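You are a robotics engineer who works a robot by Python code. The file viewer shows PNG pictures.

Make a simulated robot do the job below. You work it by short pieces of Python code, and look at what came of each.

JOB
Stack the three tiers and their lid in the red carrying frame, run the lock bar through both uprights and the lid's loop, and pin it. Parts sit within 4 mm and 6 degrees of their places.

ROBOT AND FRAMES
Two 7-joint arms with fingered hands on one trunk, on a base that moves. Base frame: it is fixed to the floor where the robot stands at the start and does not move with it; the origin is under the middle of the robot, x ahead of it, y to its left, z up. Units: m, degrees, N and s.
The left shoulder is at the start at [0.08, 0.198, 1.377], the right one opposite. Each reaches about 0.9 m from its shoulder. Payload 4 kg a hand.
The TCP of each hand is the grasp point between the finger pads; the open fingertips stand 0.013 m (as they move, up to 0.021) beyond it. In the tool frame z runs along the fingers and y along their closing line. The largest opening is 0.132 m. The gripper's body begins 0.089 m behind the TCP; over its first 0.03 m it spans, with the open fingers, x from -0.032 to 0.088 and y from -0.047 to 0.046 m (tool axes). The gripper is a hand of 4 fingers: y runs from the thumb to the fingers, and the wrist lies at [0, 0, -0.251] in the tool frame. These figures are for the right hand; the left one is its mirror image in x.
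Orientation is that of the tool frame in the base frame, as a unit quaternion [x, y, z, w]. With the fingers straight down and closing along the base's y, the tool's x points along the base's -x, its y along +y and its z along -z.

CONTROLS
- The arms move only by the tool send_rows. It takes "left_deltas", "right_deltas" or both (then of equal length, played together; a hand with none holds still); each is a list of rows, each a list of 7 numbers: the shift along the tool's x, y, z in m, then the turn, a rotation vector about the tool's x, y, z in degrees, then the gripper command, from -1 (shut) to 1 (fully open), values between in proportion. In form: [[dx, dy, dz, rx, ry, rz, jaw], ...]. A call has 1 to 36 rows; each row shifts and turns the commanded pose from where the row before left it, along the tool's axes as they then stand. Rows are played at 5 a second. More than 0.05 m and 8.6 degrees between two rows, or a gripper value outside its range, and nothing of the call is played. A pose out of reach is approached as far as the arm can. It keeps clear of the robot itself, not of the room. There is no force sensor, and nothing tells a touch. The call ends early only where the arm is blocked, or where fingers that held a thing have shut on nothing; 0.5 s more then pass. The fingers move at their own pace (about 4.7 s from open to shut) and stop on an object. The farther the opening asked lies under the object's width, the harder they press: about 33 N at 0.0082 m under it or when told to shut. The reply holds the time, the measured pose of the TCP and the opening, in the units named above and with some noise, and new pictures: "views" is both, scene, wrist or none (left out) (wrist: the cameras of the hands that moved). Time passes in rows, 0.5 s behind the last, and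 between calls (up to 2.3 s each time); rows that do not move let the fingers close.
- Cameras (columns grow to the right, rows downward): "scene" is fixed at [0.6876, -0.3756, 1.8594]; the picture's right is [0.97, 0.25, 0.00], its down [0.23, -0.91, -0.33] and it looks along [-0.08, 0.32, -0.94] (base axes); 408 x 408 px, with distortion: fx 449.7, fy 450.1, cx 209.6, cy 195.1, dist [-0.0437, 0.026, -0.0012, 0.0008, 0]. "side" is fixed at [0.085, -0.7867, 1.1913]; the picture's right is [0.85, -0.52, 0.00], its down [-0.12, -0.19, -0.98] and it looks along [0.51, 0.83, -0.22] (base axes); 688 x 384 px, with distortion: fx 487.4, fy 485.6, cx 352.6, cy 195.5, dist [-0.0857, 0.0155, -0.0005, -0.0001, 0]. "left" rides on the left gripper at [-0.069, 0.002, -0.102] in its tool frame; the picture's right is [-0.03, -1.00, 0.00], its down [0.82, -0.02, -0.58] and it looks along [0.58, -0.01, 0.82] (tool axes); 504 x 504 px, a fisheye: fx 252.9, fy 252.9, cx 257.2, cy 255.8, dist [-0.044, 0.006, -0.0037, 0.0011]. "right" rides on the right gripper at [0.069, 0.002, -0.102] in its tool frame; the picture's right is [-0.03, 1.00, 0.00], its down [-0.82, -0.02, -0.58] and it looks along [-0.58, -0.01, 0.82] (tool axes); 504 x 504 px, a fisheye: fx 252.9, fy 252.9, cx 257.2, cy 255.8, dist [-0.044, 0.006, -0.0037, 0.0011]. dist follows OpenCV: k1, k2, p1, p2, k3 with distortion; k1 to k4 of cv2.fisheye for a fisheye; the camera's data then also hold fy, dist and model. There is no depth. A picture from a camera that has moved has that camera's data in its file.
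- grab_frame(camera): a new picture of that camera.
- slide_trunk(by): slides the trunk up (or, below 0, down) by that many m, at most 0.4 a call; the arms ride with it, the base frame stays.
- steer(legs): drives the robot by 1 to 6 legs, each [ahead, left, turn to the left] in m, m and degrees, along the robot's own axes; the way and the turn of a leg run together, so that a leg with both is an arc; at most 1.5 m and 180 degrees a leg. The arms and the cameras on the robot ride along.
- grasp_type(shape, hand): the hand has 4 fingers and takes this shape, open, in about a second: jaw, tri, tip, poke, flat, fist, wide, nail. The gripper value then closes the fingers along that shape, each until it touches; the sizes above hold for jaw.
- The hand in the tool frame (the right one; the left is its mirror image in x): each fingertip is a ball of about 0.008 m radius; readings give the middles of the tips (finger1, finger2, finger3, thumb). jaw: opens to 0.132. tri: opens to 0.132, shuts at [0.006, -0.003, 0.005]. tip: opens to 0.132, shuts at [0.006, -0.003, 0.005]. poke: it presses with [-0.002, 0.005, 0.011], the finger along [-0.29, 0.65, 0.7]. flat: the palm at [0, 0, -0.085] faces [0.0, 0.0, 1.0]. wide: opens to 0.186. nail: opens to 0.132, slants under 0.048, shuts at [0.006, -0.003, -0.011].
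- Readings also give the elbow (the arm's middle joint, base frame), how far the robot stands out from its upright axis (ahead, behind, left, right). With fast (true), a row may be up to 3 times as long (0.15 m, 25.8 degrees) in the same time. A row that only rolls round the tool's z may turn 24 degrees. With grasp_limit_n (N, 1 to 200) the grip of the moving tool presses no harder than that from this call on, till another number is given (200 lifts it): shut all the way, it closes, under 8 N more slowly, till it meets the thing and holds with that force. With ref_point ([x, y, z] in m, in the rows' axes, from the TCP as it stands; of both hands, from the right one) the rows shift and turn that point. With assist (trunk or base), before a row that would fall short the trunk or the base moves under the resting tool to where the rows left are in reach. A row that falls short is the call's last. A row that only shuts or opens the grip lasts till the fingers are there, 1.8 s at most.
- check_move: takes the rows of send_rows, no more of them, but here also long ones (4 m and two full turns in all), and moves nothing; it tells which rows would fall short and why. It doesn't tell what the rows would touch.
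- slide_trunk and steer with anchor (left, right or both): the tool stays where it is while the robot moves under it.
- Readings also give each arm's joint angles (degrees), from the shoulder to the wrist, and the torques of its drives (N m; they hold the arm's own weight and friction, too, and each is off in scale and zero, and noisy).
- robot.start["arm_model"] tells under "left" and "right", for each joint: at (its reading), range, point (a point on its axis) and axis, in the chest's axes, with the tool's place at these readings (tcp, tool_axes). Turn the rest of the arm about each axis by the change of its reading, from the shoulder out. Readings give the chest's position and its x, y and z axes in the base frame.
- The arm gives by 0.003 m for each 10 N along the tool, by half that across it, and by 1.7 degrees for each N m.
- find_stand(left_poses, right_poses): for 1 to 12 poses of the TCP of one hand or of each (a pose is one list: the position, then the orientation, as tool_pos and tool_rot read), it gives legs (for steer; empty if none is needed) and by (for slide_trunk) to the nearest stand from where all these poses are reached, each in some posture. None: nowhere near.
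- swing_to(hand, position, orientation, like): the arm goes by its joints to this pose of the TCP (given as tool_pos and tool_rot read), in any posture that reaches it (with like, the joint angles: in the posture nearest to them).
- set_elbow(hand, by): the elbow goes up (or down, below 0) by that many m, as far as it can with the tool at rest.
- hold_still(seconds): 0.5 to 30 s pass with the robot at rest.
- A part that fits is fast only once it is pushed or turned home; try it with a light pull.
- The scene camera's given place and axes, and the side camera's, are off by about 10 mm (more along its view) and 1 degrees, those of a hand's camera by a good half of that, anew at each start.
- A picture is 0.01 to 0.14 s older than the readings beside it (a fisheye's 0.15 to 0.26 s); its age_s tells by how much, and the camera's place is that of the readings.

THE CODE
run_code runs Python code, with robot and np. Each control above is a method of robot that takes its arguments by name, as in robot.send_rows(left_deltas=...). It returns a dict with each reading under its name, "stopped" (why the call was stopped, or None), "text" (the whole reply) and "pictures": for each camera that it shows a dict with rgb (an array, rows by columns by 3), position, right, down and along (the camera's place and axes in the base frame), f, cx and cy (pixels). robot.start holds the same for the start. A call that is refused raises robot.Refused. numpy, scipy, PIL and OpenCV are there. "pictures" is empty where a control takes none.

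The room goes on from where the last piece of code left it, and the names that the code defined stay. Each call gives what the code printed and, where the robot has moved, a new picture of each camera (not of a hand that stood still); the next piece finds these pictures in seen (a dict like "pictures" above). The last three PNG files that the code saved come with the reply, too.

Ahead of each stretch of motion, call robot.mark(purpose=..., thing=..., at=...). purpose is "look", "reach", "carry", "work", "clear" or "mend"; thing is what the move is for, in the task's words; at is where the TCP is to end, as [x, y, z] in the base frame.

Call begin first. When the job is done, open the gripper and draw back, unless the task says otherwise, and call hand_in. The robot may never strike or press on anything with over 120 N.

Request:
begin()

```text
The code runs in /workdir/runs/start0.
time_s: 0.0
left_tool_pos: [0.3101, 0.0732, 0.9859]
left_tool_rot: [0.0, 1.0, 0.0, 0.0]
left_opening: 0.1318
left_shape: jaw
left_fingertips: [[-0.0179, 0.0746, 0.0052], [0.0175, 0.0741, 0.0054], [0.018, -0.0741, 0.0047], [-0.0178, -0.0738, 0.0052]]
left_joint angles: [-28.5, -55.9, 81.7, 88.2, 117.2, 151.1, -124.3]
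left_joint torques: [0.23, 2.47, 9.31, 6.29, -0.02, -0.12, 0.05]
left_elbow: [0.0514, 0.214, 1.147]
right_tool_pos: [0.3875, -0.2449, 0.987]
right_tool_rot: [0.0, 1.0, 0.0, 0.0]
right_opening: 0.1319
right_shape: jaw
right_fingertips: [[0.0181, 0.0729, 0.0046], [-0.0175, 0.0739, 0.0051], [-0.0181, -0.0743, 0.0052], [0.0175, -0.0741, 0.0051]]
right_joint angles: [8.8, -38.6, 74.5, 81.3, 108.7, 160.7, 10.0]
right_joint torques: [0.27, 4.83, 10.05, 5.02, 0.02, 0.02, 0.04]
right_elbow: [0.1037, -0.202, 1.1293]
trunk travel left (down, up): [-0.787, 0.053]
robot x, y, heading: [-0.0006, -0.0014, -0.2]
stands out: [0.44, 0.275, 0.341, 0.328]
chest position: [0.0009, -0.0005, 1.3767]
chest axes: [[1.0, 0.0, -0.0009], [0.0, 1.0, 0.0002], [0.0009, -0.0002, 1.0]]
at 0 s; pictures: scene, right, left, side
```

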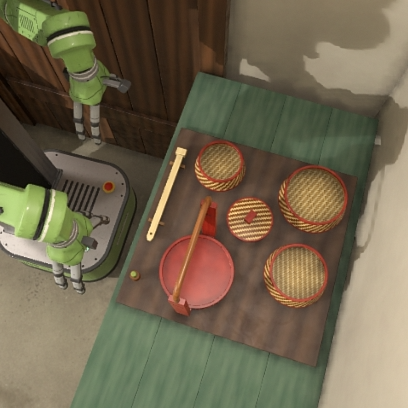

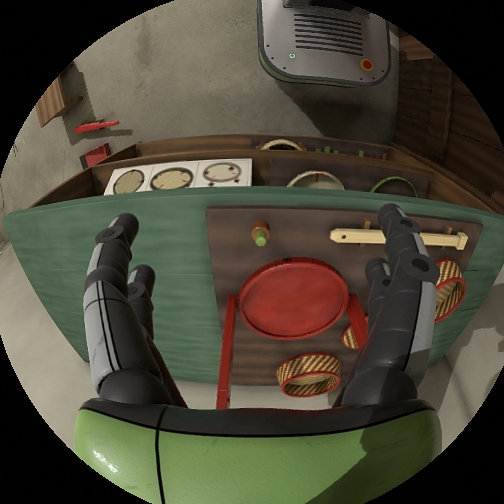

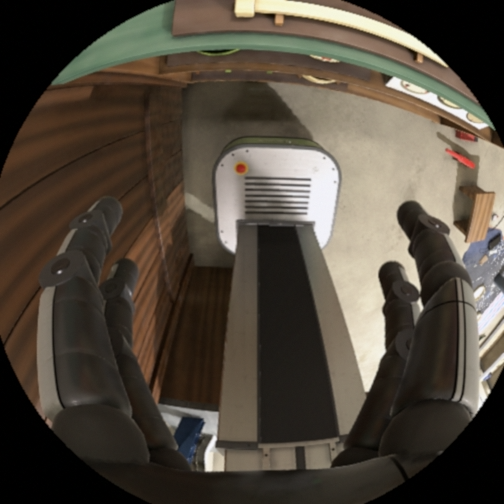

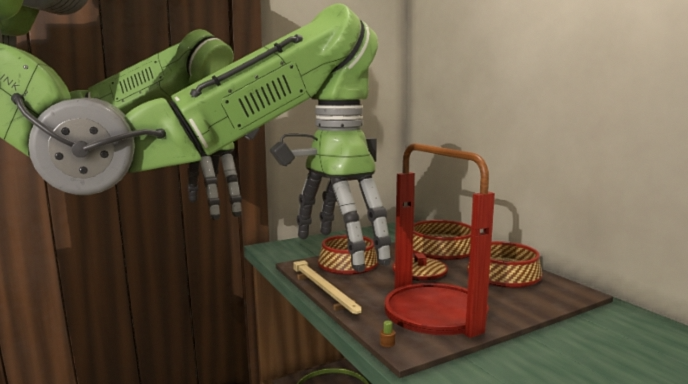

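```python
import cv2, json
from PIL import Image
S=robot.start
print(S.keys())
for k,p in S['pictures'].items():
    print(k,{a:(b if a!='rgb' else b.shape) for a,b in p.items()})
print(S['arm_model'])
def crop(p,x0,y0,x1,y1,s,name):
    im=p['rgb'] if isinstance(p,dict) else p
    c=cv2.resize(np.ascontiguousarray(im[y0:y1,x0:x1]),None,fx=s,fy=s,interpolation=cv2.INTER_CUBIC)
    Image.fromarray(np.clip(c,0,255).astype(np.uint8)).save(name)
def avg(cam,n=8):
    ps=[robot.grab_frame(camera=cam)['pictures'][cam] for i in range(n)]
    p=dict(ps[0]); p['rgb']=np.mean([q['rgb'].astype(np.float32) for q in ps],0)
    for k in ['position','right','down','along']:
        p[k]=np.mean([q[k] for q in ps],0)
    return p
P0={c:avg(c) for c in ['scene','side','right','left']}
crop(P0['scene'],110,120,370,370,4,'a.png')
crop(P0['side'],270,130,570,384,4,'b.png')
crop(P0['right'],190,190,490,420,4,'c.png')
```

```text
dict_keys(['stopped', 'text', 'time_s', 'left_tool_pos', 'left_tool_rot', 'left_opening', 'left_shape', 'left_fingertips', 'left_joint angles', 'left_joint torques', 'left_elbow', 'right_tool_pos', 'right_tool_rot', 'right_opening', 'right_shape', 'right_fingertips', 'right_joint angles', 'right_joint torques', 'right_elbow', 'trunk travel left (down, up)', 'robot x, y, heading', 'stands out', 'chest position', 'chest axes', 'pictures', 'arm_model'])
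scene {'position': array([ 0.6876, -0.3756,  1.8594]), 'right': array([0.9691, 0.2467, 0.    ]), 'down': array([ 0.2329, -0.9149, -0.3298]), 'along': array([-0.0813,  0.3196, -0.9441]), 'f': 449.7, 'cx': 209.6, 'cy': 195.1, 'fy': 450.1, 'dist': array([-0.0437,  0.026 , -0.0012,  0.0008,  0.    ]), 'model': 'radial', 'age_s': 0.071, 'rgb': (408, 408, 3)}
right {'position': array([ 0.3204, -0.2425,  1.0883]), 'right': array([0.0259, 0.9997, 0.0016]), 'down': array([ 0.8165, -0.022 ,  0.577 ]), 'along': array([ 0.5768, -0.0137, -0.8167]), 'f': 252.9, 'cx': 257.2, 'cy': 255.8, 'fy': 252.9, 'dist': array([-0.044 ,  0.006 , -0.0037,  0.0011]), 'model': 'fisheye', 'age_s': 0.229, 'rgb': (504, 504, 3)}
left {'position': array([0.3797, 0.0755, 1.0882]), 'right': array([ 0.0261, -0.9997, -0.001 ]), 'down': array([-0.8154, -0.0219,  0.5785]), 'along': array([-0.5783, -0.0144, -0.8157]), 'f': 252.9, 'cx': 257.2, 'cy': 255.8, 'fy': 252.9, 'dist': array([-0.044 ,  0.006 , -0.0037,  0.0011]), 'model': 'fisheye', 'age_s': 0.185, 'rgb': (504, 504, 3)}
side {'position': array([ 0.085 , -0.7867,  1.1913]), 'right': array([ 0.8519, -0.5236,  0.    ]), 'down': array([-0.1161, -0.1889, -0.9751]), 'along': array([ 0.5106,  0.8307, -0.2217]), 'f': 487.4, 'cx': 352.6, 'cy': 195.5, 'fy': 485.6, 'dist': array([-0.0857,  0.0155, -0.0005, -0.0001,  0.    ]), 'model': 'radial', 'age_s': 0.061, 'rgb': (384, 688, 3)}
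{'left': {'at': [-28.47, -55.88, 81.69, 88.19, 117.22, 151.14, -124.3], 'range': [[-107.0, 107.0], [-66.0, 124.0], [-26.0, 95.0], [2.0, 147.0], [-164.0, 164.0], [-164.0, 164.0], [-172.0, 172.0]], 'point': [[0.0787, 0.1978, 0.1002], [0.0788, 0.1978, 0.0002], [-0.0433, 0.2641, -0.0941], [0.0496, 0.2137, -0.2296], [0.1409, 0.1642, -0.2227], [0.3074, 0.0739, -0.1381], [0.3075, 0.0739, -0.2081]], 'axis': [[-0.0009, 0.0002, 1.0], [-0.4766, -0.8791, -0.0002], [-0.4766, -0.8791, -0.0002], [-0.4766, -0.8791, -0.0002], [-0.8028, 0.4353, -0.4075], [-0.4886, 0.7154, 0.4995], [-0.001, 0.0003, 1.0]], 'slides': [False, False, False, False, False, False, False], 'tcp': [0.3077, 0.0738, -0.3895], 'tool_axes': [[-1.0, -0.0002, -0.001], [-0.0002, 1.0, -0.0003], [0.001, -0.0003, -1.0]]}, 'right': {'at': [8.76, -38.57, 74.5, 81.31, 108.74, 160.75, 9.97], 'range': [[-107.0, 107.0], [-66.0, 124.0], [-26.0, 95.0], [2.0, 147.0], [-164.0, 164.0], [-164.0, 164.0], [-172.0, 172.0]], 'point': [[0.0787, -0.1972, 0.1003], [0.0788, -0.1972, 0.0002], [-0.0245, -0.1813, -0.1312], [0.1018, -0.2008, -0.2459], [0.2039, -0.2165, -0.2331], [0.3861, -0.2446, -0.138], [0.3862, -0.2446, -0.208]], 'axis': [[0.0009, -0.0002, -1.0], [-0.1523, -0.9883, 0.0001], [-0.1523, -0.9883, 0.0001], [-0.1523, -0.9883, 0.0001], [0.8783, -0.1353, 0.4585], [0.8533, 0.1499, -0.4995], [0.0009, -0.0001, -1.0]], 'slides': [False, False, False, False, False, False, False], 'tcp': [0.3863, -0.2446, -0.3894], 'tool_axes': [[-1.0, 0.0, -0.0009], [0.0, 1.0, -0.0001], [0.0009, -0.0001, -1.0]]}}
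at 0 s; pictures: a.png, b.png, c.png
```

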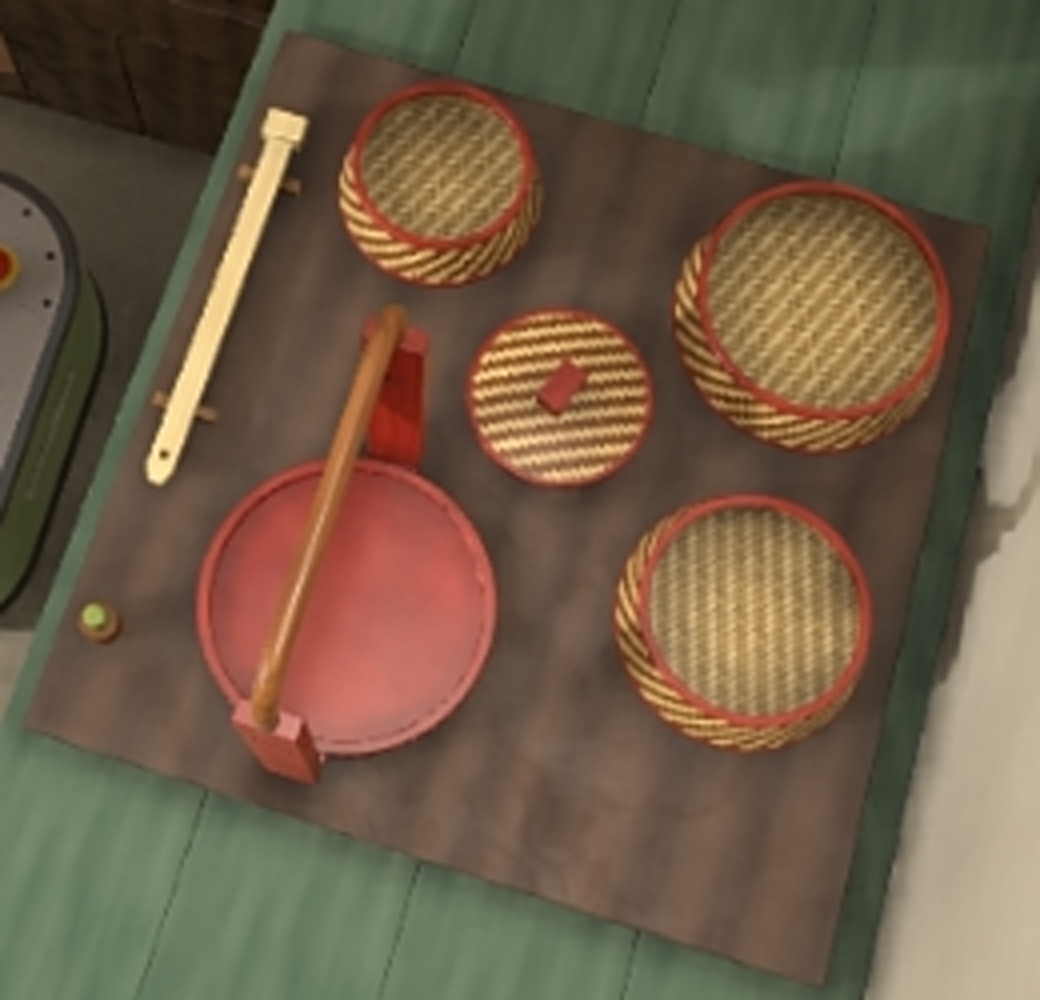

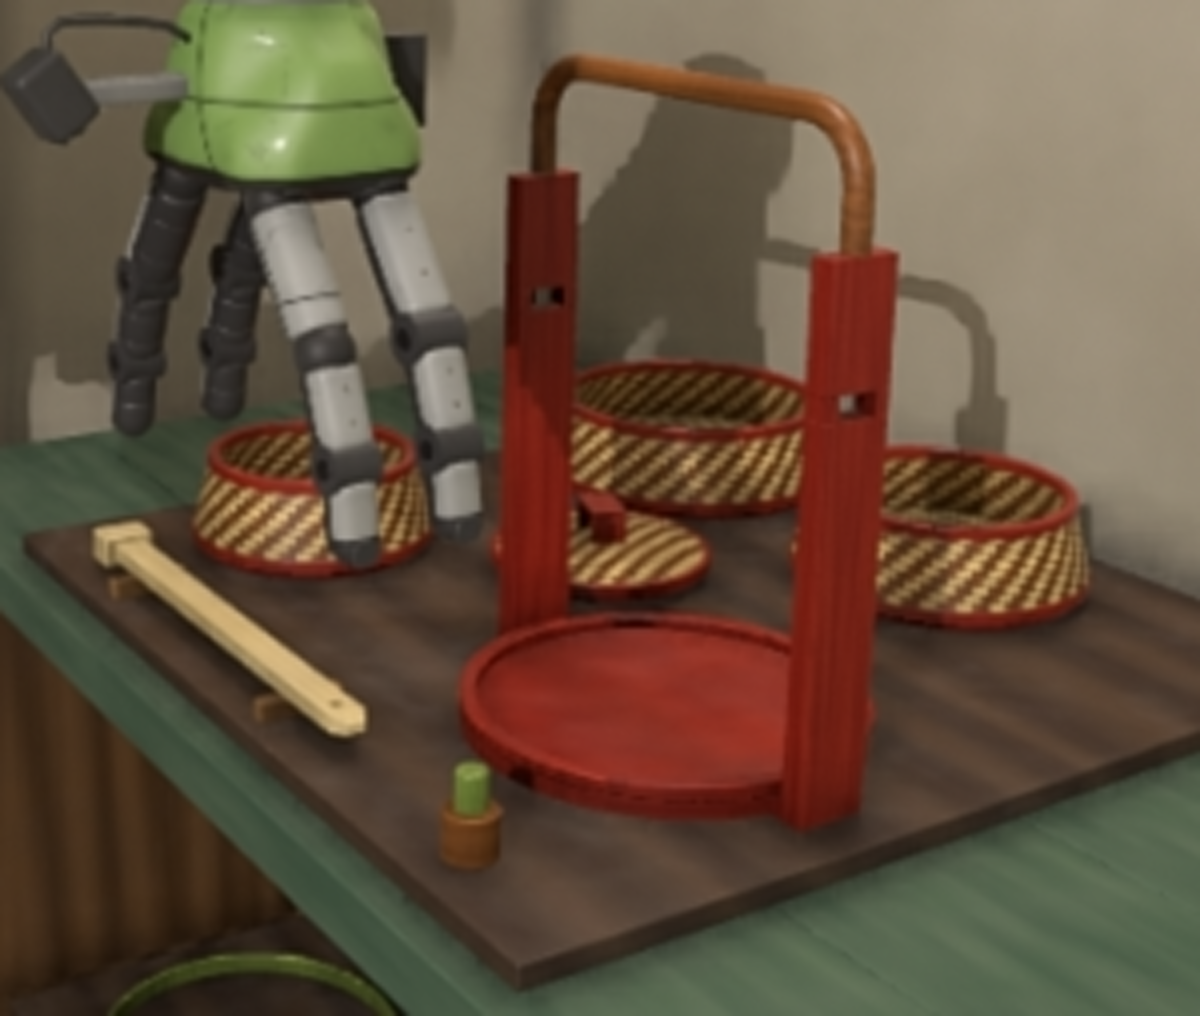

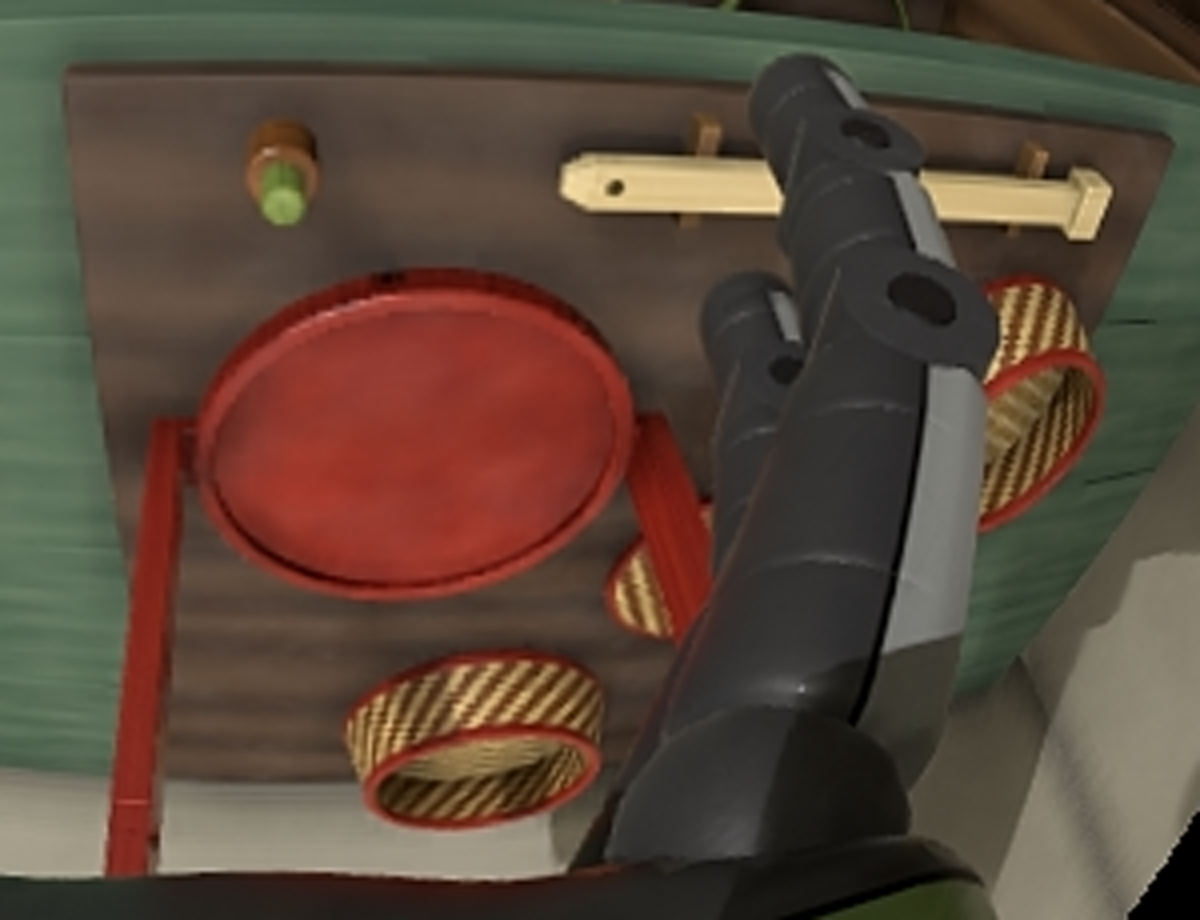

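```python
import time
from scipy.spatial.transform import Rotation as Rot, Slerp
from scipy.optimize import least_squares
np.set_printoptions(precision=4,suppress=True,linewidth=160)
def camR(p):
    R=np.array([p['right'],p['down'],p['along']]).T
    u,s,vt=np.linalg.svd(R); return u@vt
def mkcam(p,dt=(0,0,0),dr=(0,0,0)):
    R=camR(p)
    return dict(R=R@Rot.from_rotvec(dr).as_matrix(),t=np.array(p['position'])+R@np.array(dt),f=p['f'],fy=p['fy'],cx=p['cx'],cy=p['cy'],dist=p['dist'],model=p['model'],rgb=p['rgb'])
def proj(c,X):
    X=np.atleast_2d(X); Y=(X-c['t'])@c['R']
    d=c['dist']
    if c['model']=='fisheye':
        r=np.hypot(Y[:,0],Y[:,1]); th=np.arctan2(r,Y[:,2])
        td=th*(1+d[0]*th**2+d[1]*th**4+d[2]*th**6+d[3]*th**8)
        x=Y[:,0]/np.maximum(r,1e-12)*td; y=Y[:,1]/np.maximum(r,1e-12)*td
    else:
        a=Y[:,0]/Y[:,2]; b=Y[:,1]/Y[:,2]; r2=a*a+b*b
        k=1+d[0]*r2+d[1]*r2**2+d[4]*r2**3
        x=a*k+2*d[2]*a*b+d[3]*(r2+2*a*a); y=b*k+d[2]*(r2+2*b*b)+2*d[3]*a*b
    return np.stack([c['f']*x+c['cx'],c['fy']*y+c['cy']],1)
def ray(c,uv):
    x=(uv[0]-c['cx'])/c['f']; y=(uv[1]-c['cy'])/c['fy']; d=c['dist']
    if c['model']=='fisheye':
        td=np.hypot(x,y); th=td
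        for i in range(30): th=td/(1+d[0]*th**2+d[1]*th**4+d[2]*th**6+d[3]*th**8)
        v=np.array([x/td*np.sin(th),y/td*np.sin(th),np.cos(th)])
    else:
        a,b=x,y
        for i in range(30):
            r2=a*a+b*b;k=1+d[0]*r2+d[1]*r2**2+d[4]*r2**3
            a,b=(x-2*d[2]*a*b-d[3]*(r2+2*a*a))/k,(y-d[2]*(r2+2*b*b)-2*d[3]*a*b)/k
        v=np.array([a,b,1.]); v/=np.linalg.norm(v)
    return c['R']@v
def onz(c,uv,z):
    v=ray(c,uv); return c['t']+v*(z-c['t'][2])/v[2]
def tri(obs):
    A=np.zeros((3,3));b=np.zeros(3)
    for c,uv in obs:
        v=ray(c,uv);M=np.eye(3)-np.outer(v,v);A+=M;b+=M@c['t']
    X=np.linalg.solve(A,b)
    return X,[np.round(proj(c,X)[0]-uv,1) for c,uv in obs]
def un(x0,y0,s): return lambda x,y:np.array([x0+(x+.5)/s-.5,y0+(y+.5)/s-.5])
ua,ub,uc=un(110,120,4),un(270,130,4),un(190,190,4)
C={k:mkcam(P0[k]) for k in P0}
pts={
'board_nr':dict(scene=ua(26,725),side=ub(521,965),right=uc(66,70)),
'board_nl':dict(scene=ua(289,32),side=ub(25,537),right=uc(1174,140)),
'pin_top':dict(scene=ua(93,615),side=ub(472,768),right=uc(284,207)),
'bar_hole':dict(scene=ua(163,454),side=ub(335,704),right=uc(615,187)),
'head':dict(scene=ua(285,124),side=ub(122,531),right=uc(1094,212)),
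'upR':dict(scene=ua(268,719),side=ub(855,254)),
'upL':dict(scene=ua(396,335),side=ub(544,173)),
'tray':dict(scene=ua(346,606),side=ub(667,698)),
'small':dict(scene=ua(443,167),side=ub(312,457)),
'large':dict(scene=ua(824,301),side=ub(690,399)),
'mid':dict(scene=ua(756,610),side=ub(945,492)),
'loop':dict(scene=ua(563,385),side=ub(600,500)),
}
for n,o in pts.items(): print(n,*tri([(C[k],uv) for k,uv in o.items()]))
```

```text
board_nr [ 0.45   -0.3153  0.8033] [array([ 0.4, -3. ]), array([-0.8,  2.9]), array([-4.4,  3.4])]
board_nl [0.4685 0.1538 0.8071] [array([-3.4, -4.3]), array([1. , 1.1]), array([-4.2,  3.4])]
pin_top [ 0.4766 -0.2487  0.8433] [array([ 0.4, -3.4]), array([-0.3,  1.9]), array([-5.6,  2.5])]
bar_hole [ 0.482  -0.1444  0.8263] [array([-0.7, -3.7]), array([0.3, 1.4]), array([-5.4,  2.4])]
head [0.4907 0.0784 0.8312] [array([-2.6, -4.1]), array([0.6, 0.9]), array([-4.7,  3. ])]
upR [ 0.6072 -0.3029  1.0386] [array([-0.4, -0.9]), array([1.3, 0.2])]
upL [ 0.6159 -0.1111  1.0374] [array([-1.2, -1.9]), array([2.3, 0.7])]
tray [ 0.6118 -0.2102  0.8244] [array([-0.7, -1.3]), array([1.9, 0.5])]
small [0.5998 0.0587 0.8577] [array([-1.7, -2.3]), array([3.1, 1. ])]
large [0.8397 0.0295 0.8603] [array([-1.3, -2.2]), array([2.6, 0.6])]
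mid [ 0.8363 -0.1622  0.8614] [array([-0.6, -1.3]), array([1.6, 0.3])]
loop [ 0.702  -0.0561  0.8499] [array([-1.2, -2. ]), array([2.6, 0.7])]
at 0 s; pictures: none, as the robot has not moved
```

```python
crop(P0['side'],0,0,420,290,3,'a.png')
crop(P0['scene'],0,0,240,320,4,'b.png')
im=np.concatenate([P0['right']['rgb'][0:240,100:504],P0['left']['rgb'][0:240,60:464]],0)
crop(im,0,0,404,480,3,'c.png')
```

```text
at 0 s; pictures: a.png, b.png, c.png
```

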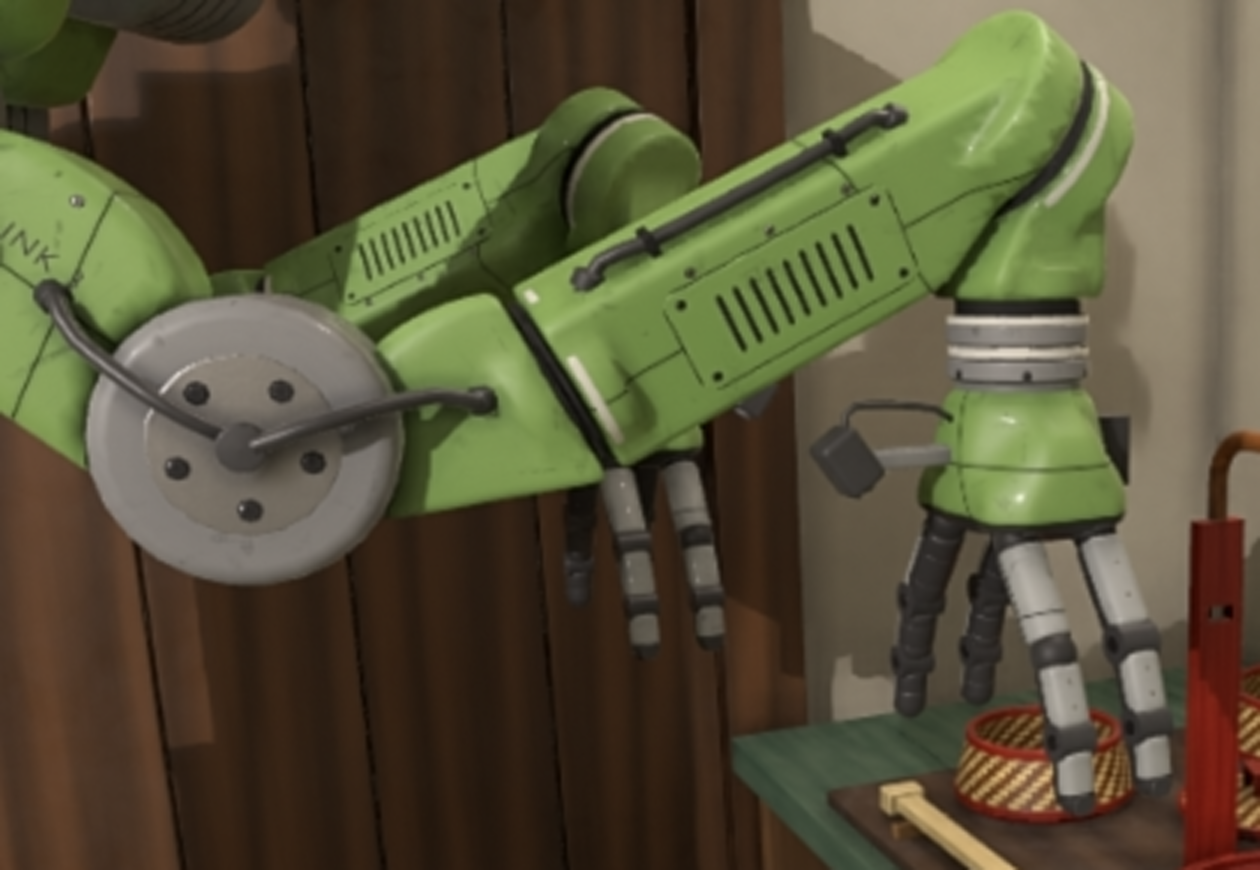

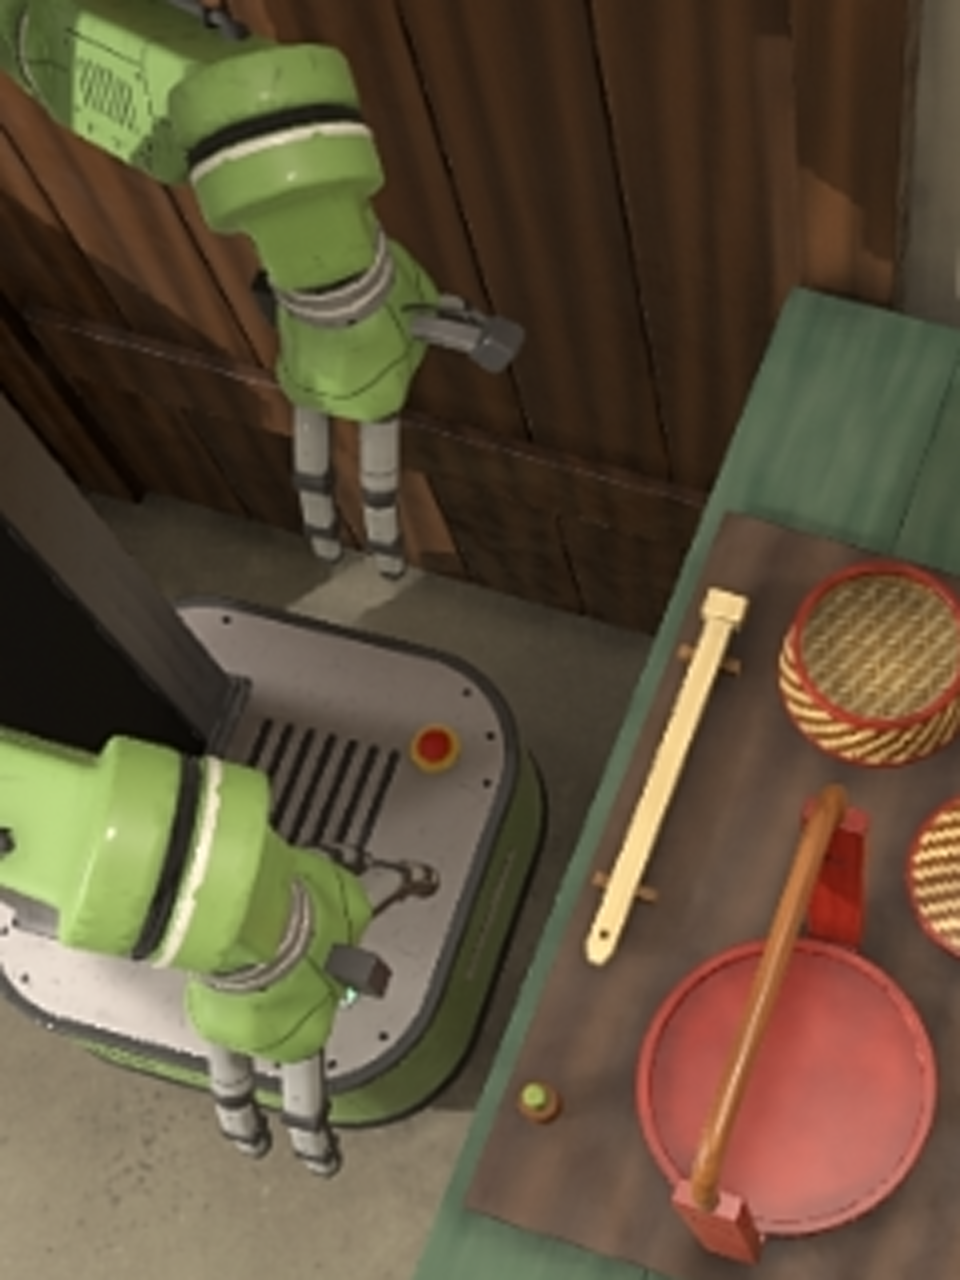

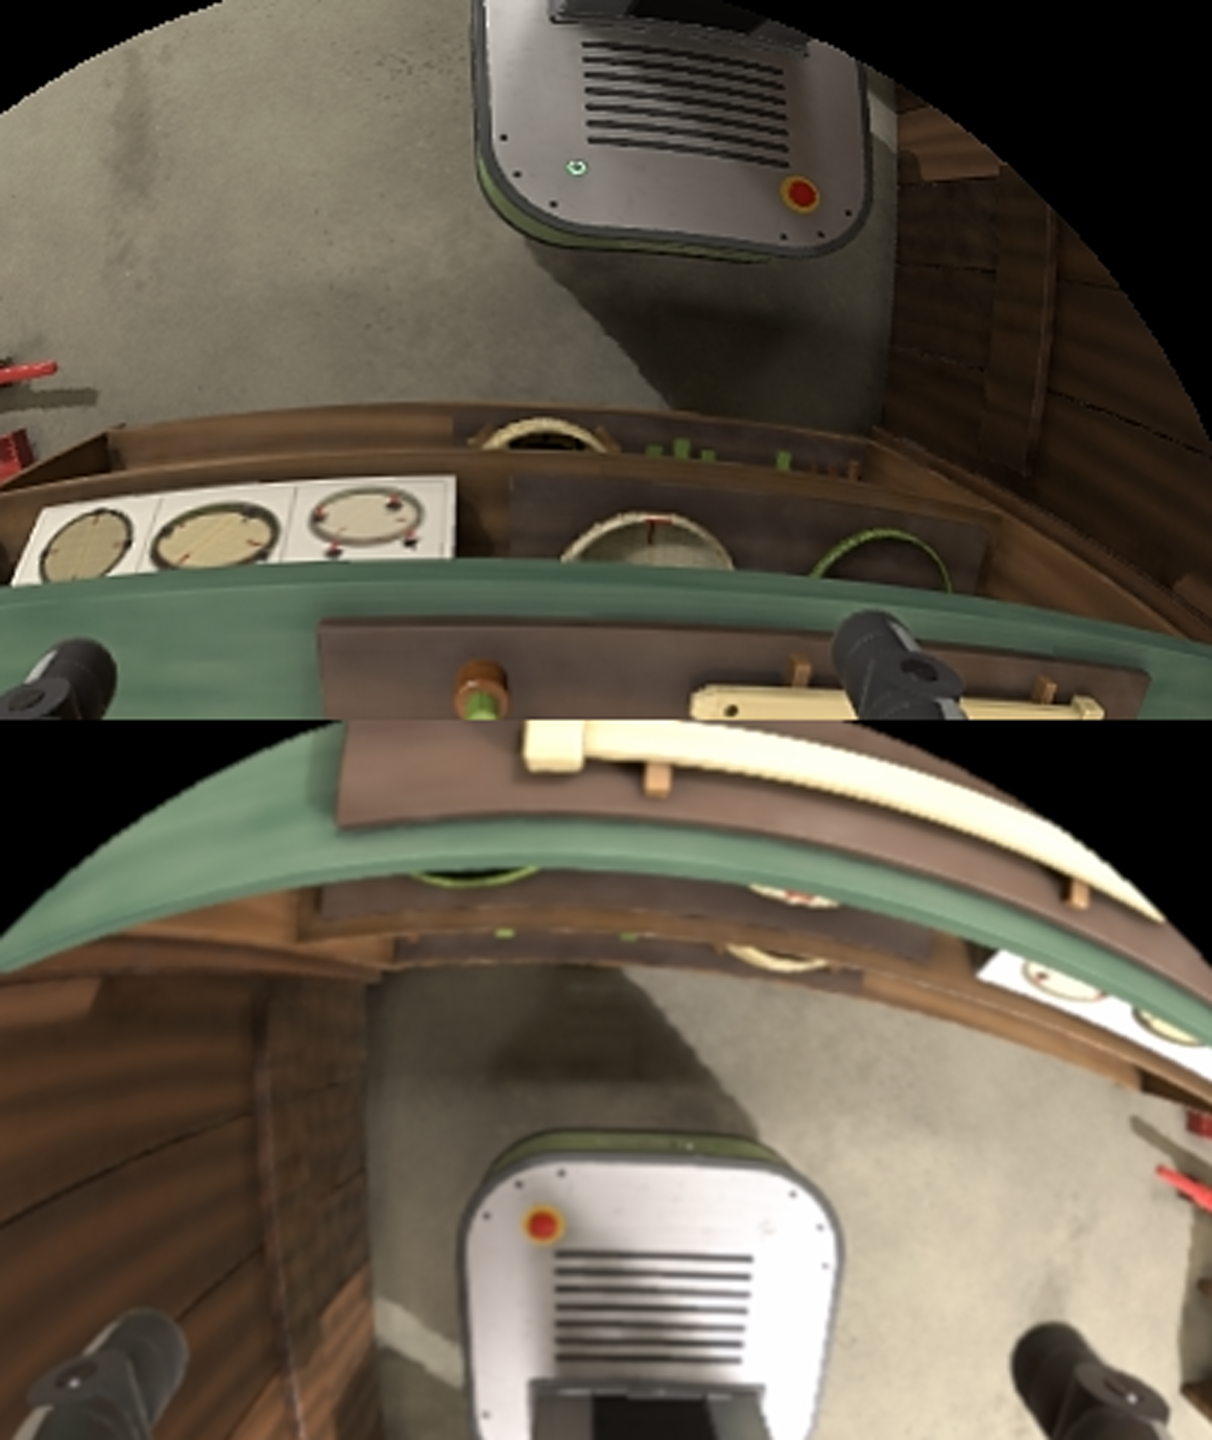

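```python
def pose(r,h): return np.array(r[h+'_tool_pos']),Rot.from_quat(r[h+'_tool_rot'])
def readavg(n=20):
    rs=[robot.grab_frame(camera='scene') for i in range(n)]
    o={}
    for k in rs[0]:
        if k in('stopped','text','pictures') or 'shape' in k: o[k]=rs[-1][k]; continue
        try:
            if k.endswith('_rot'): o[k]=Rot.from_quat([r[k] for r in rs]).mean().as_quat()
            else: o[k]=np.mean([r[k] for r in rs],0); o[k+'_sd']=np.std([r[k] for r in rs],0)
        except Exception as e: pass
    return o
R0=readavg()
for k,v in R0.items():
    if k not in('pictures',): print(k,v)
a=robot.grab_frame(camera='scene')['pictures']['scene']['rgb'].astype(float)
print(np.std(a-P0['scene']['rgb']))
```

```text
stopped None
text taken
0.839183014089722
at 0 s; pictures: none, as the robot has not moved
```

```python
print([robot.grab_frame(camera='right')['pictures']['right']['position'] for i in range(4)])
def tipsW(r,h):
    p,R=pose(r,h); return p+R.apply(np.array(r[h+'_fingertips']))
def view(c,box,s,name=None,lines=(),pts=(),gain=1.,gamma=1.,grid=0):
    x0,y0,x1,y1=box
    im=np.asarray(c['rgb'],np.float32)[y0:y1,x0:x1]
    im=255*np.clip(im*gain/255,0,1)**gamma
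    im=np.clip(cv2.resize(np.ascontiguousarray(im),None,fx=s,fy=s,interpolation=cv2.INTER_CUBIC),0,255).astype(np.uint8).copy()
    f=lambda uv:((uv-[x0,y0]+.5)*s-.5)
    for L in lines:
        q=f(proj(c,L)); q=np.clip(q,-1e5,1e5); cv2.polylines(im,[np.round(q*16).astype(np.int32)],False,(0,255,255),1,cv2.LINE_AA,4)
    for X in pts:
        q=f(proj(c,X))[0]; cv2.drawMarker(im,(int(round(q[0])),int(round(q[1]))),(0,255,0),cv2.MARKER_CROSS,9,1)
    if name: Image.fromarray(im).save(name)
    return im
def ball(c,X,r):
    v=X-c['t'];d=np.linalg.norm(v);v/=d;a=np.cross(v,[0.3,0.2,1]);a/=np.linalg.norm(a);b=np.cross(v,a)
    t=np.linspace(0,2*np.pi,40)[:,None]; rr=r*d/np.sqrt(d*d-r*r)
    return X+rr*(a*np.cos(t)+b*np.sin(t))
T=np.vstack([tipsW(S,'left'),tipsW(S,'right')])
c=C['side'];view(c,(180,170,410,290),6,'a.png',[ball(c,X,.008) for X in T],gamma=.7)
c=C['scene'];i1=view(c,(50,100,120,160),10,None,[ball(c,X,.008) for X in T],gamma=.7);i2=view(c,(35,250,105,310),10,None,[ball(c,X,.008) for X in T],gamma=.7)
Image.fromarray(np.hstack([i1,i2])).save('b.png')
c=C['right'];i1=view(c,(50,180,480,330),3,None,[ball(c,X,.008) for X in T[4:]],gamma=.7)
c=C['left'];i2=view(c,(50,180,480,330),3,None,[ball(c,X,.008) for X in T[:4]],gamma=.7)
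Image.fromarray(np.vstack([i1,i2])).save('c.png')
```

```text
[array([ 0.3204, -0.2425,  1.0883]), array([ 0.3204, -0.2425,  1.0883]), array([ 0.3204, -0.2425,  1.0883]), array([ 0.3204, -0.2425,  1.0883])]
at 0 s; pictures: a.png, b.png, c.png
```

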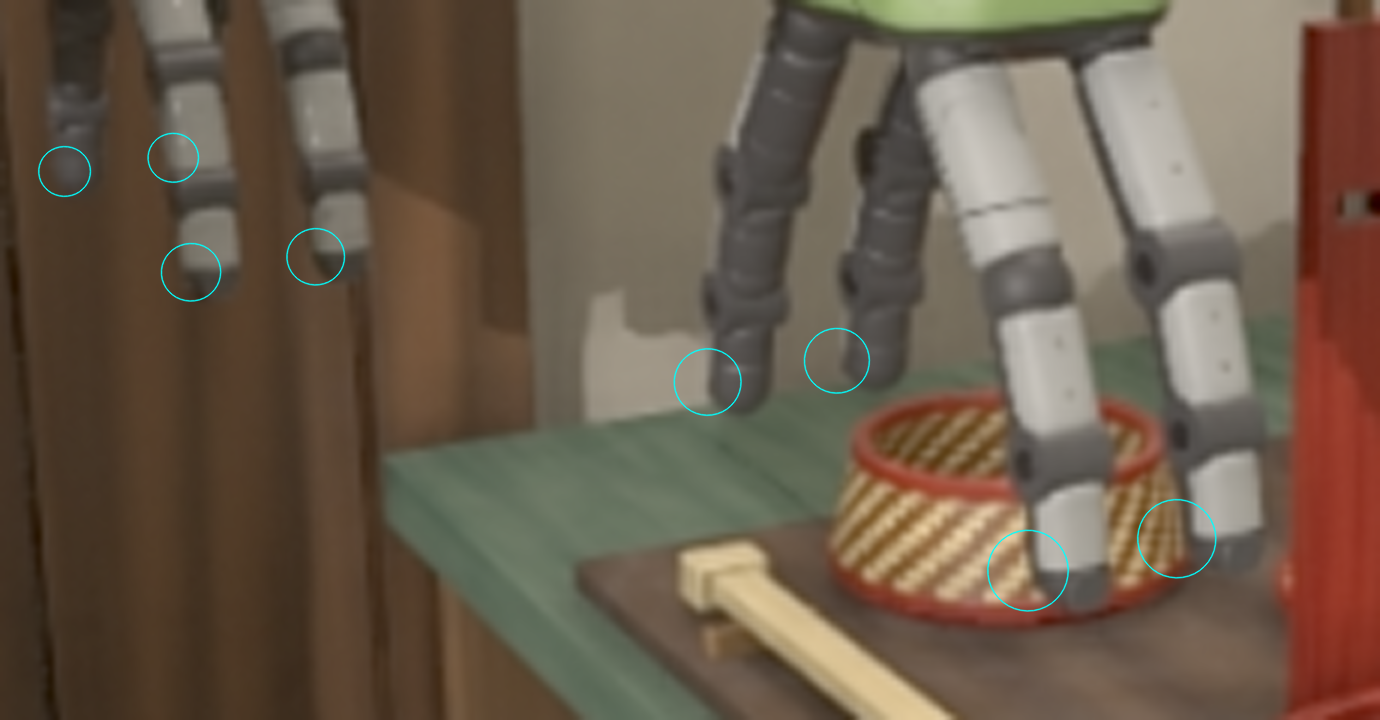

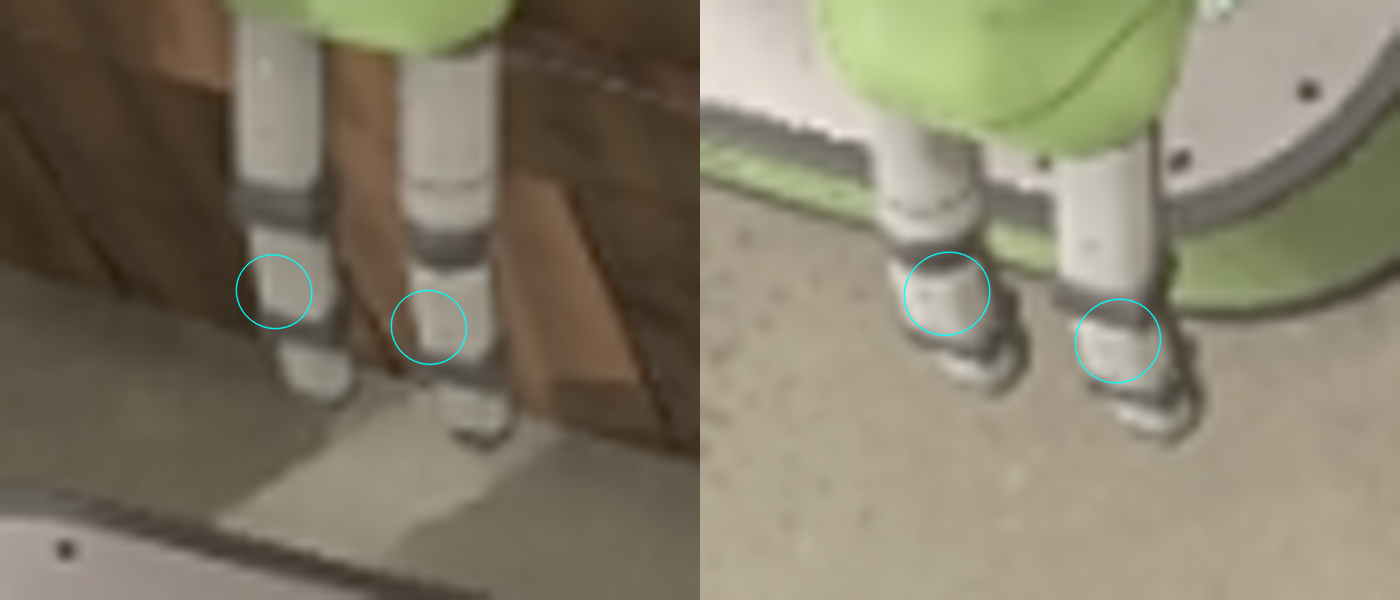

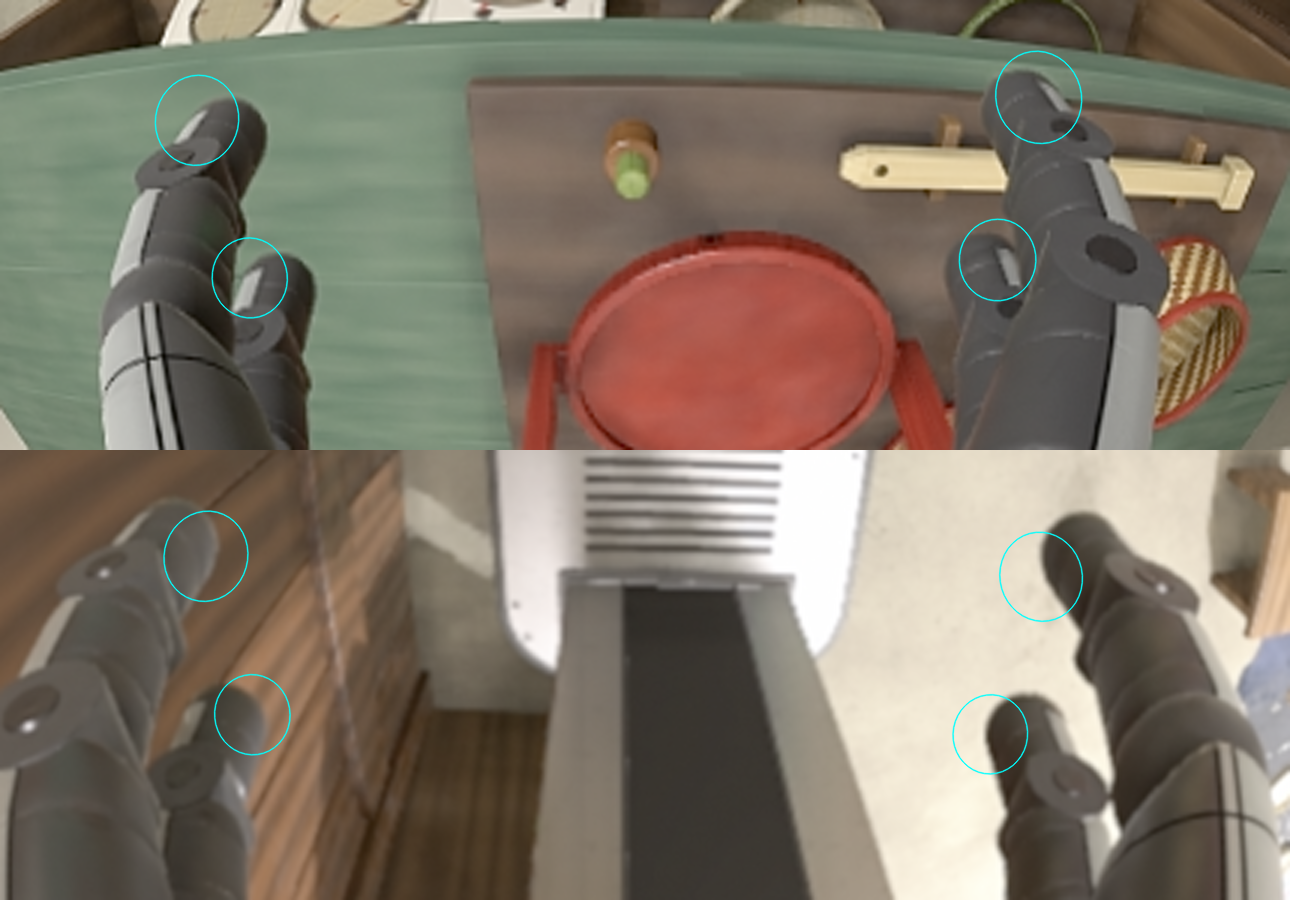

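```python
import copy
from scipy.ndimage import map_coordinates, gaussian_filter
from scipy.sparse import lil_matrix
PAR={}; PRI={}; SN={}; OBS={}
def addpar(n,v,sd=None):
    PAR[n]=np.atleast_1d(np.array(v,float)).copy()
    if sd is not None: PRI[n]=(PAR[n].copy(),np.broadcast_to(np.array(sd,float),PAR[n].shape).copy())
    elif n in PRI: del PRI[n]
D=np.pi/180
for k in ['scene','side']: addpar('cam_'+k,np.zeros(6),[.01,.01,.03,D,D,D])
for k in ['left','right']: addpar('cam_'+k,np.zeros(6),[.006,.006,.015,.7*D,.7*D,.7*D])
for k in ['scene','side','left','right']: addpar('int_'+k,np.zeros(3),[.003,.5,.5])
def addsnap(name,cam,p,r=None):
    SN[name]=dict(cam=cam,p=p,r=r,R=camR(p))
    if cam in('left','right'): addpar('n_'+name,np.zeros(6),[.0005]*3+[.1*D]*3)
def cam(name,P=None):
    P=PAR if P is None else P
    s=SN[name];k=s['cam'];e=P['cam_'+k]
    if k in('left','right'): e=e+P['n_'+name]
    p=s['p'];R=s['R'];i=P['int_'+k]
    return dict(R=R@cv2.Rodrigues(e[3:].copy())[0],t=p['position']+R@e[:3],f=p['f']*(1+i[0]),fy=p['fy']*(1+i[0]),cx=p['cx']+i[1],cy=p['cy']+i[2],dist=p['dist'],model=p['model'],rgb=p['rgb'])
class Rec(dict):
    def __init__(s,d): super().__init__(d); s.used=set()
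    def __getitem__(s,k): s.used.add(k); return super().__getitem__(k)
def obs_pt(key,snap,fn,uv,sd=.4):
    uv=np.array(uv,float); OBS[key]=lambda P:(proj(cam(snap,P),fn(P))[0]-uv)/sd
COV={}
def solve(free=None,iters=8,keys=None,verbose=True):
    keys=list(OBS) if keys is None else keys
    used={}
    for k in keys:
        r=Rec(PAR);OBS[k](r);used[k]=[n for n in r.used if free is None or n in free]
    keys=[k for k in keys if used[k]]
    names=sorted(set(n for k in keys for n in used[k]));off={};o=0
    for n in names: off[n]=o;o+=len(PAR[n])
    for it in range(iters):
        H=np.eye(o)*1e-3;g=np.zeros(o)
        for n in names:
            if n in PRI:
                m,sd=PRI[n];i=np.arange(off[n],off[n]+len(m));H[i,i]+=1/sd**2;g[i]+=(PAR[n]-m)/sd**2
        for k in keys:
            r=OBS[k](PAR);J=[];ix=[]
            for n in used[k]:
                for j in range(len(PAR[n])):
                    PAR[n][j]+=1e-6;J.append((OBS[k](PAR)-r)/1e-6);PAR[n][j]-=1e-6;ix.append(off[n]+j)
            J=np.array(J).T;w=1/(1+(r/2)**2)
            H[np.ix_(ix,ix)]+=J.T@(J*w[:,None]);g[ix]+=J.T@(w*r)
        d=-np.linalg.solve(H,g)
        for n in names: PAR[n]+=d[off[n]:off[n]+len(PAR[n])]
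        if abs(d@g)<.02: break
    sd=np.sqrt(np.diag(np.linalg.inv(H)))
    for n in names: COV[n]=sd[off[n]:off[n]+len(PAR[n])]
    if verbose:
        bad=[(k,round(float(np.sqrt(np.mean(OBS[k](PAR)**2))),1)) for k in keys]
        print('iters',it,'rms',np.mean([b[1] for b in bad]),'worst',sorted(bad,key=lambda b:-b[1])[:8])
def show(*ns):
    for n in ns: print(n,PAR[n],'+-',COV.get(n))
for k in P0: addsnap(k+'0',k,P0[k],S)
u=un(180,170,6)
for i,q in {4:(741,380),5:(875,359),6:(1227,537),7:(1073,571),1:(77,166),2:(210,267),3:(341,252)}.items(): obs_pt(f'tip{i}_side0','side0',lambda P,X=T[i]:X,u(*q),.6)
u=un(50,100,10)
for i,q in {2:(316,370),3:(476,410)}.items(): obs_pt(f'tip{i}_scene0','scene0',lambda P,X=T[i]:X,u(*q),.6)
u=un(35,250,10)
for i,q in {7:(282,355),6:(458,403)}.items(): obs_pt(f'tip{i}_scene0','scene0',lambda P,X=T[i]:X,u(*q),.6)
u=un(50,180,3)
for i,q in {4:(1022,113),5:(983,273),6:(279,293),7:(226,141)}.items(): obs_pt(f'tip{i}_right0','right0',lambda P,X=T[i]:X,u(*q),1.)
for i,q in {0:(173,94),1:(224,276),2:(1026,285),3:(1085,110)}.items(): obs_pt(f'tip{i}_left0','left0',lambda P,X=T[i]:X,u(*q),1.)
us=un(0,0,4);ur=un(100,0,3);ul=lambda x,y:un(60,0,3)(x,y-720);ud=un(0,0,3)
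pts['board_nl']['left']=ul(336,819)
pts.update({'estop':dict(scene=us(434,745),right=ur(801,194),left=ul(542,1224)),
's1':dict(scene=us(467,692),right=ur(849,213),left=ul(487,1216)),
's2':dict(scene=us(490,736),right=ur(821,234),left=ul(519,1184)),
's3':dict(scene=us(487,783),right=ur(784,236),left=ul(562,1173)),
's4':dict(scene=us(383,1036),right=ur(553,204),left=ul(793,1194)),
's5':dict(scene=us(332,1064),right=ur(517,174),left=ul(820,1227)),
's6':dict(scene=us(278,1065),right=ur(504,137),left=ul(826,1266)),
'tablecorner':dict(scene=us(797,287),side=ud(733,738)),
})
for n in ['tray','small','large','mid','loop','head','upL','upR']: pts.pop(n)
def addpt(n,o,sd=.4):
    if 'p_'+n not in PAR: addpar('p_'+n,tri([(cam(k),uv) for k,uv in o.items()])[0])
    for k,uv in o.items(): obs_pt(f'p_{n}_{k}',k,lambda P,n=n:P['p_'+n],uv,sd)
for n,o in pts.items(): addpt(n,{k+'0':uv for k,uv in o.items()})
addpt('board_fr',{'scene0':ua(823,980),'side0':(612,297)},.7)
solve()
show(*PAR)
c=cam('scene0')
print('base front',onz(c,us(530,900),.03),'wall',onz(c,us(400,570),0),onz(c,us(640,630),0))
print('shelf',tri([(cam('right0'),ur(875,440)),(cam('left0'),ul(385,972))]),tri([(cam('right0'),ur(1003,512)),(cam('left0'),ul(300,938))]))
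```

```text
iters 4 rms 0.5421052631578948 worst [('p_board_nr_right0', 4.8), ('tip5_right0', 1.7), ('p_board_nl_right0', 1.5), ('tip1_left0', 1.4), ('tip2_scene0', 1.3), ('tip0_left0', 1.1), ('tip6_right0', 1.0), ('tip5_side0', 0.9)]
cam_scene [-0.0021 -0.0077 -0.0128  0.0104 -0.0039 -0.0085] +- [0.0049 0.0034 0.0044 0.0034 0.0052 0.0029]
cam_side [-0.01    0.0012  0.011  -0.0007  0.0011  0.0006] +- [0.002  0.0031 0.0037 0.0048 0.0029 0.0044]
cam_left [-0.0007 -0.      0.0133 -0.0015 -0.0037  0.01  ] +- [0.001  0.0009 0.0009 0.0058 0.0051 0.0034]
cam_right [ 0.0003 -0.0028 -0.0091 -0.0026 -0.0102  0.01  ] +- [0.0009 0.001  0.0009 0.0058 0.0046 0.0029]
int_scene [-0.0004  0.1016  0.0277] +- [0.0029 0.4972 0.4983]
int_side [ 0.001  -0.0167  0.0054] +- [0.0029 0.4981 0.499 ]
int_left [ 0.0006  0.026  -0.0566] +- [0.0028 0.4935 0.4933]
int_right [ 0.0011  0.1234 -0.0679] +- [0.0026 0.4905 0.488 ]
n_right0 [ 0.     -0.     -0.     -0.0001 -0.0002  0.0002] +- [0.0005 0.0005 0.0005 0.0017 0.0017 0.0017]
n_left0 [-0.     -0.      0.     -0.     -0.0001  0.0002] +- [0.0005 0.0005 0.0005 0.0017 0.0017 0.0017]
p_board_nr [ 0.4411 -0.3112  0.8112] +- [0.0011 0.0008 0.0013]
p_board_nl [0.4638 0.1663 0.8064] +- [0.0014 0.0012 0.002 ]
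p_pin_top [ 0.4675 -0.2446  0.8484] +- [0.001  0.0007 0.0012]
p_bar_hole [ 0.4744 -0.1392  0.8297] +- [0.0011 0.0008 0.0014]
p_estop [0.1452 0.1271 0.2546] +- [0.0046 0.0039 0.0095]
p_s1 [0.1567 0.1884 0.255 ] +- [0.0045 0.0044 0.0097]
p_s2 [0.1923 0.1522 0.2512] +- [0.0043 0.004  0.0094]
p_s3 [0.2044 0.1054 0.2504] +- [0.0043 0.0037 0.0092]
p_s4 [ 0.1917 -0.1538  0.2496] +- [0.0044 0.0025 0.0086]
p_s5 [ 0.155  -0.1904  0.2499] +- [0.0045 0.0025 0.0088]
p_s6 [ 0.1082 -0.2032  0.2521] +- [0.0048 0.0025 0.009 ]
p_tablecorner [0.4584 0.3575 0.7935] +- [0.0018 0.0027 0.0026]
p_board_fr [ 0.917  -0.3312  0.8084] +- [0.003  0.0022 0.0039]
base front [0.2271 0.0561 0.03  ] wall [-0.0511  0.4026  0.    ] [0.2415 0.4005 0.    ]
shelf (array([0.4662, 0.3389, 0.0784]), [array([ 0.2, -0.7]), array([ 0.1, -0.8])]) (array([0.4742, 0.3255, 0.4235]), [array([-0.2,  0.8]), array([-0.1,  1. ])])
at 0 s; pictures: none, as the robot has not moved
```

```python
OBS.pop('p_board_nr_right0'); solve()
c=cam('side0')
view(c,(395,210,555,295),9,'a.png',gamma=.8)
view(c,(370,135,510,350),6,'b.png',gamma=.7)
c=cam('right0')
view(c,(205,245,385,415),7,'c.png',gamma=.8)
```

```text
iters 1 rms 0.46071428571428574 worst [('tip5_right0', 1.8), ('tip1_left0', 1.4), ('p_board_nl_right0', 1.4), ('tip2_scene0', 1.3), ('tip0_left0', 1.1), ('tip6_right0', 0.9), ('tip5_side0', 0.8), ('tip3_side0', 0.8)]
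at 0 s; pictures: a.png, b.png, c.png
```

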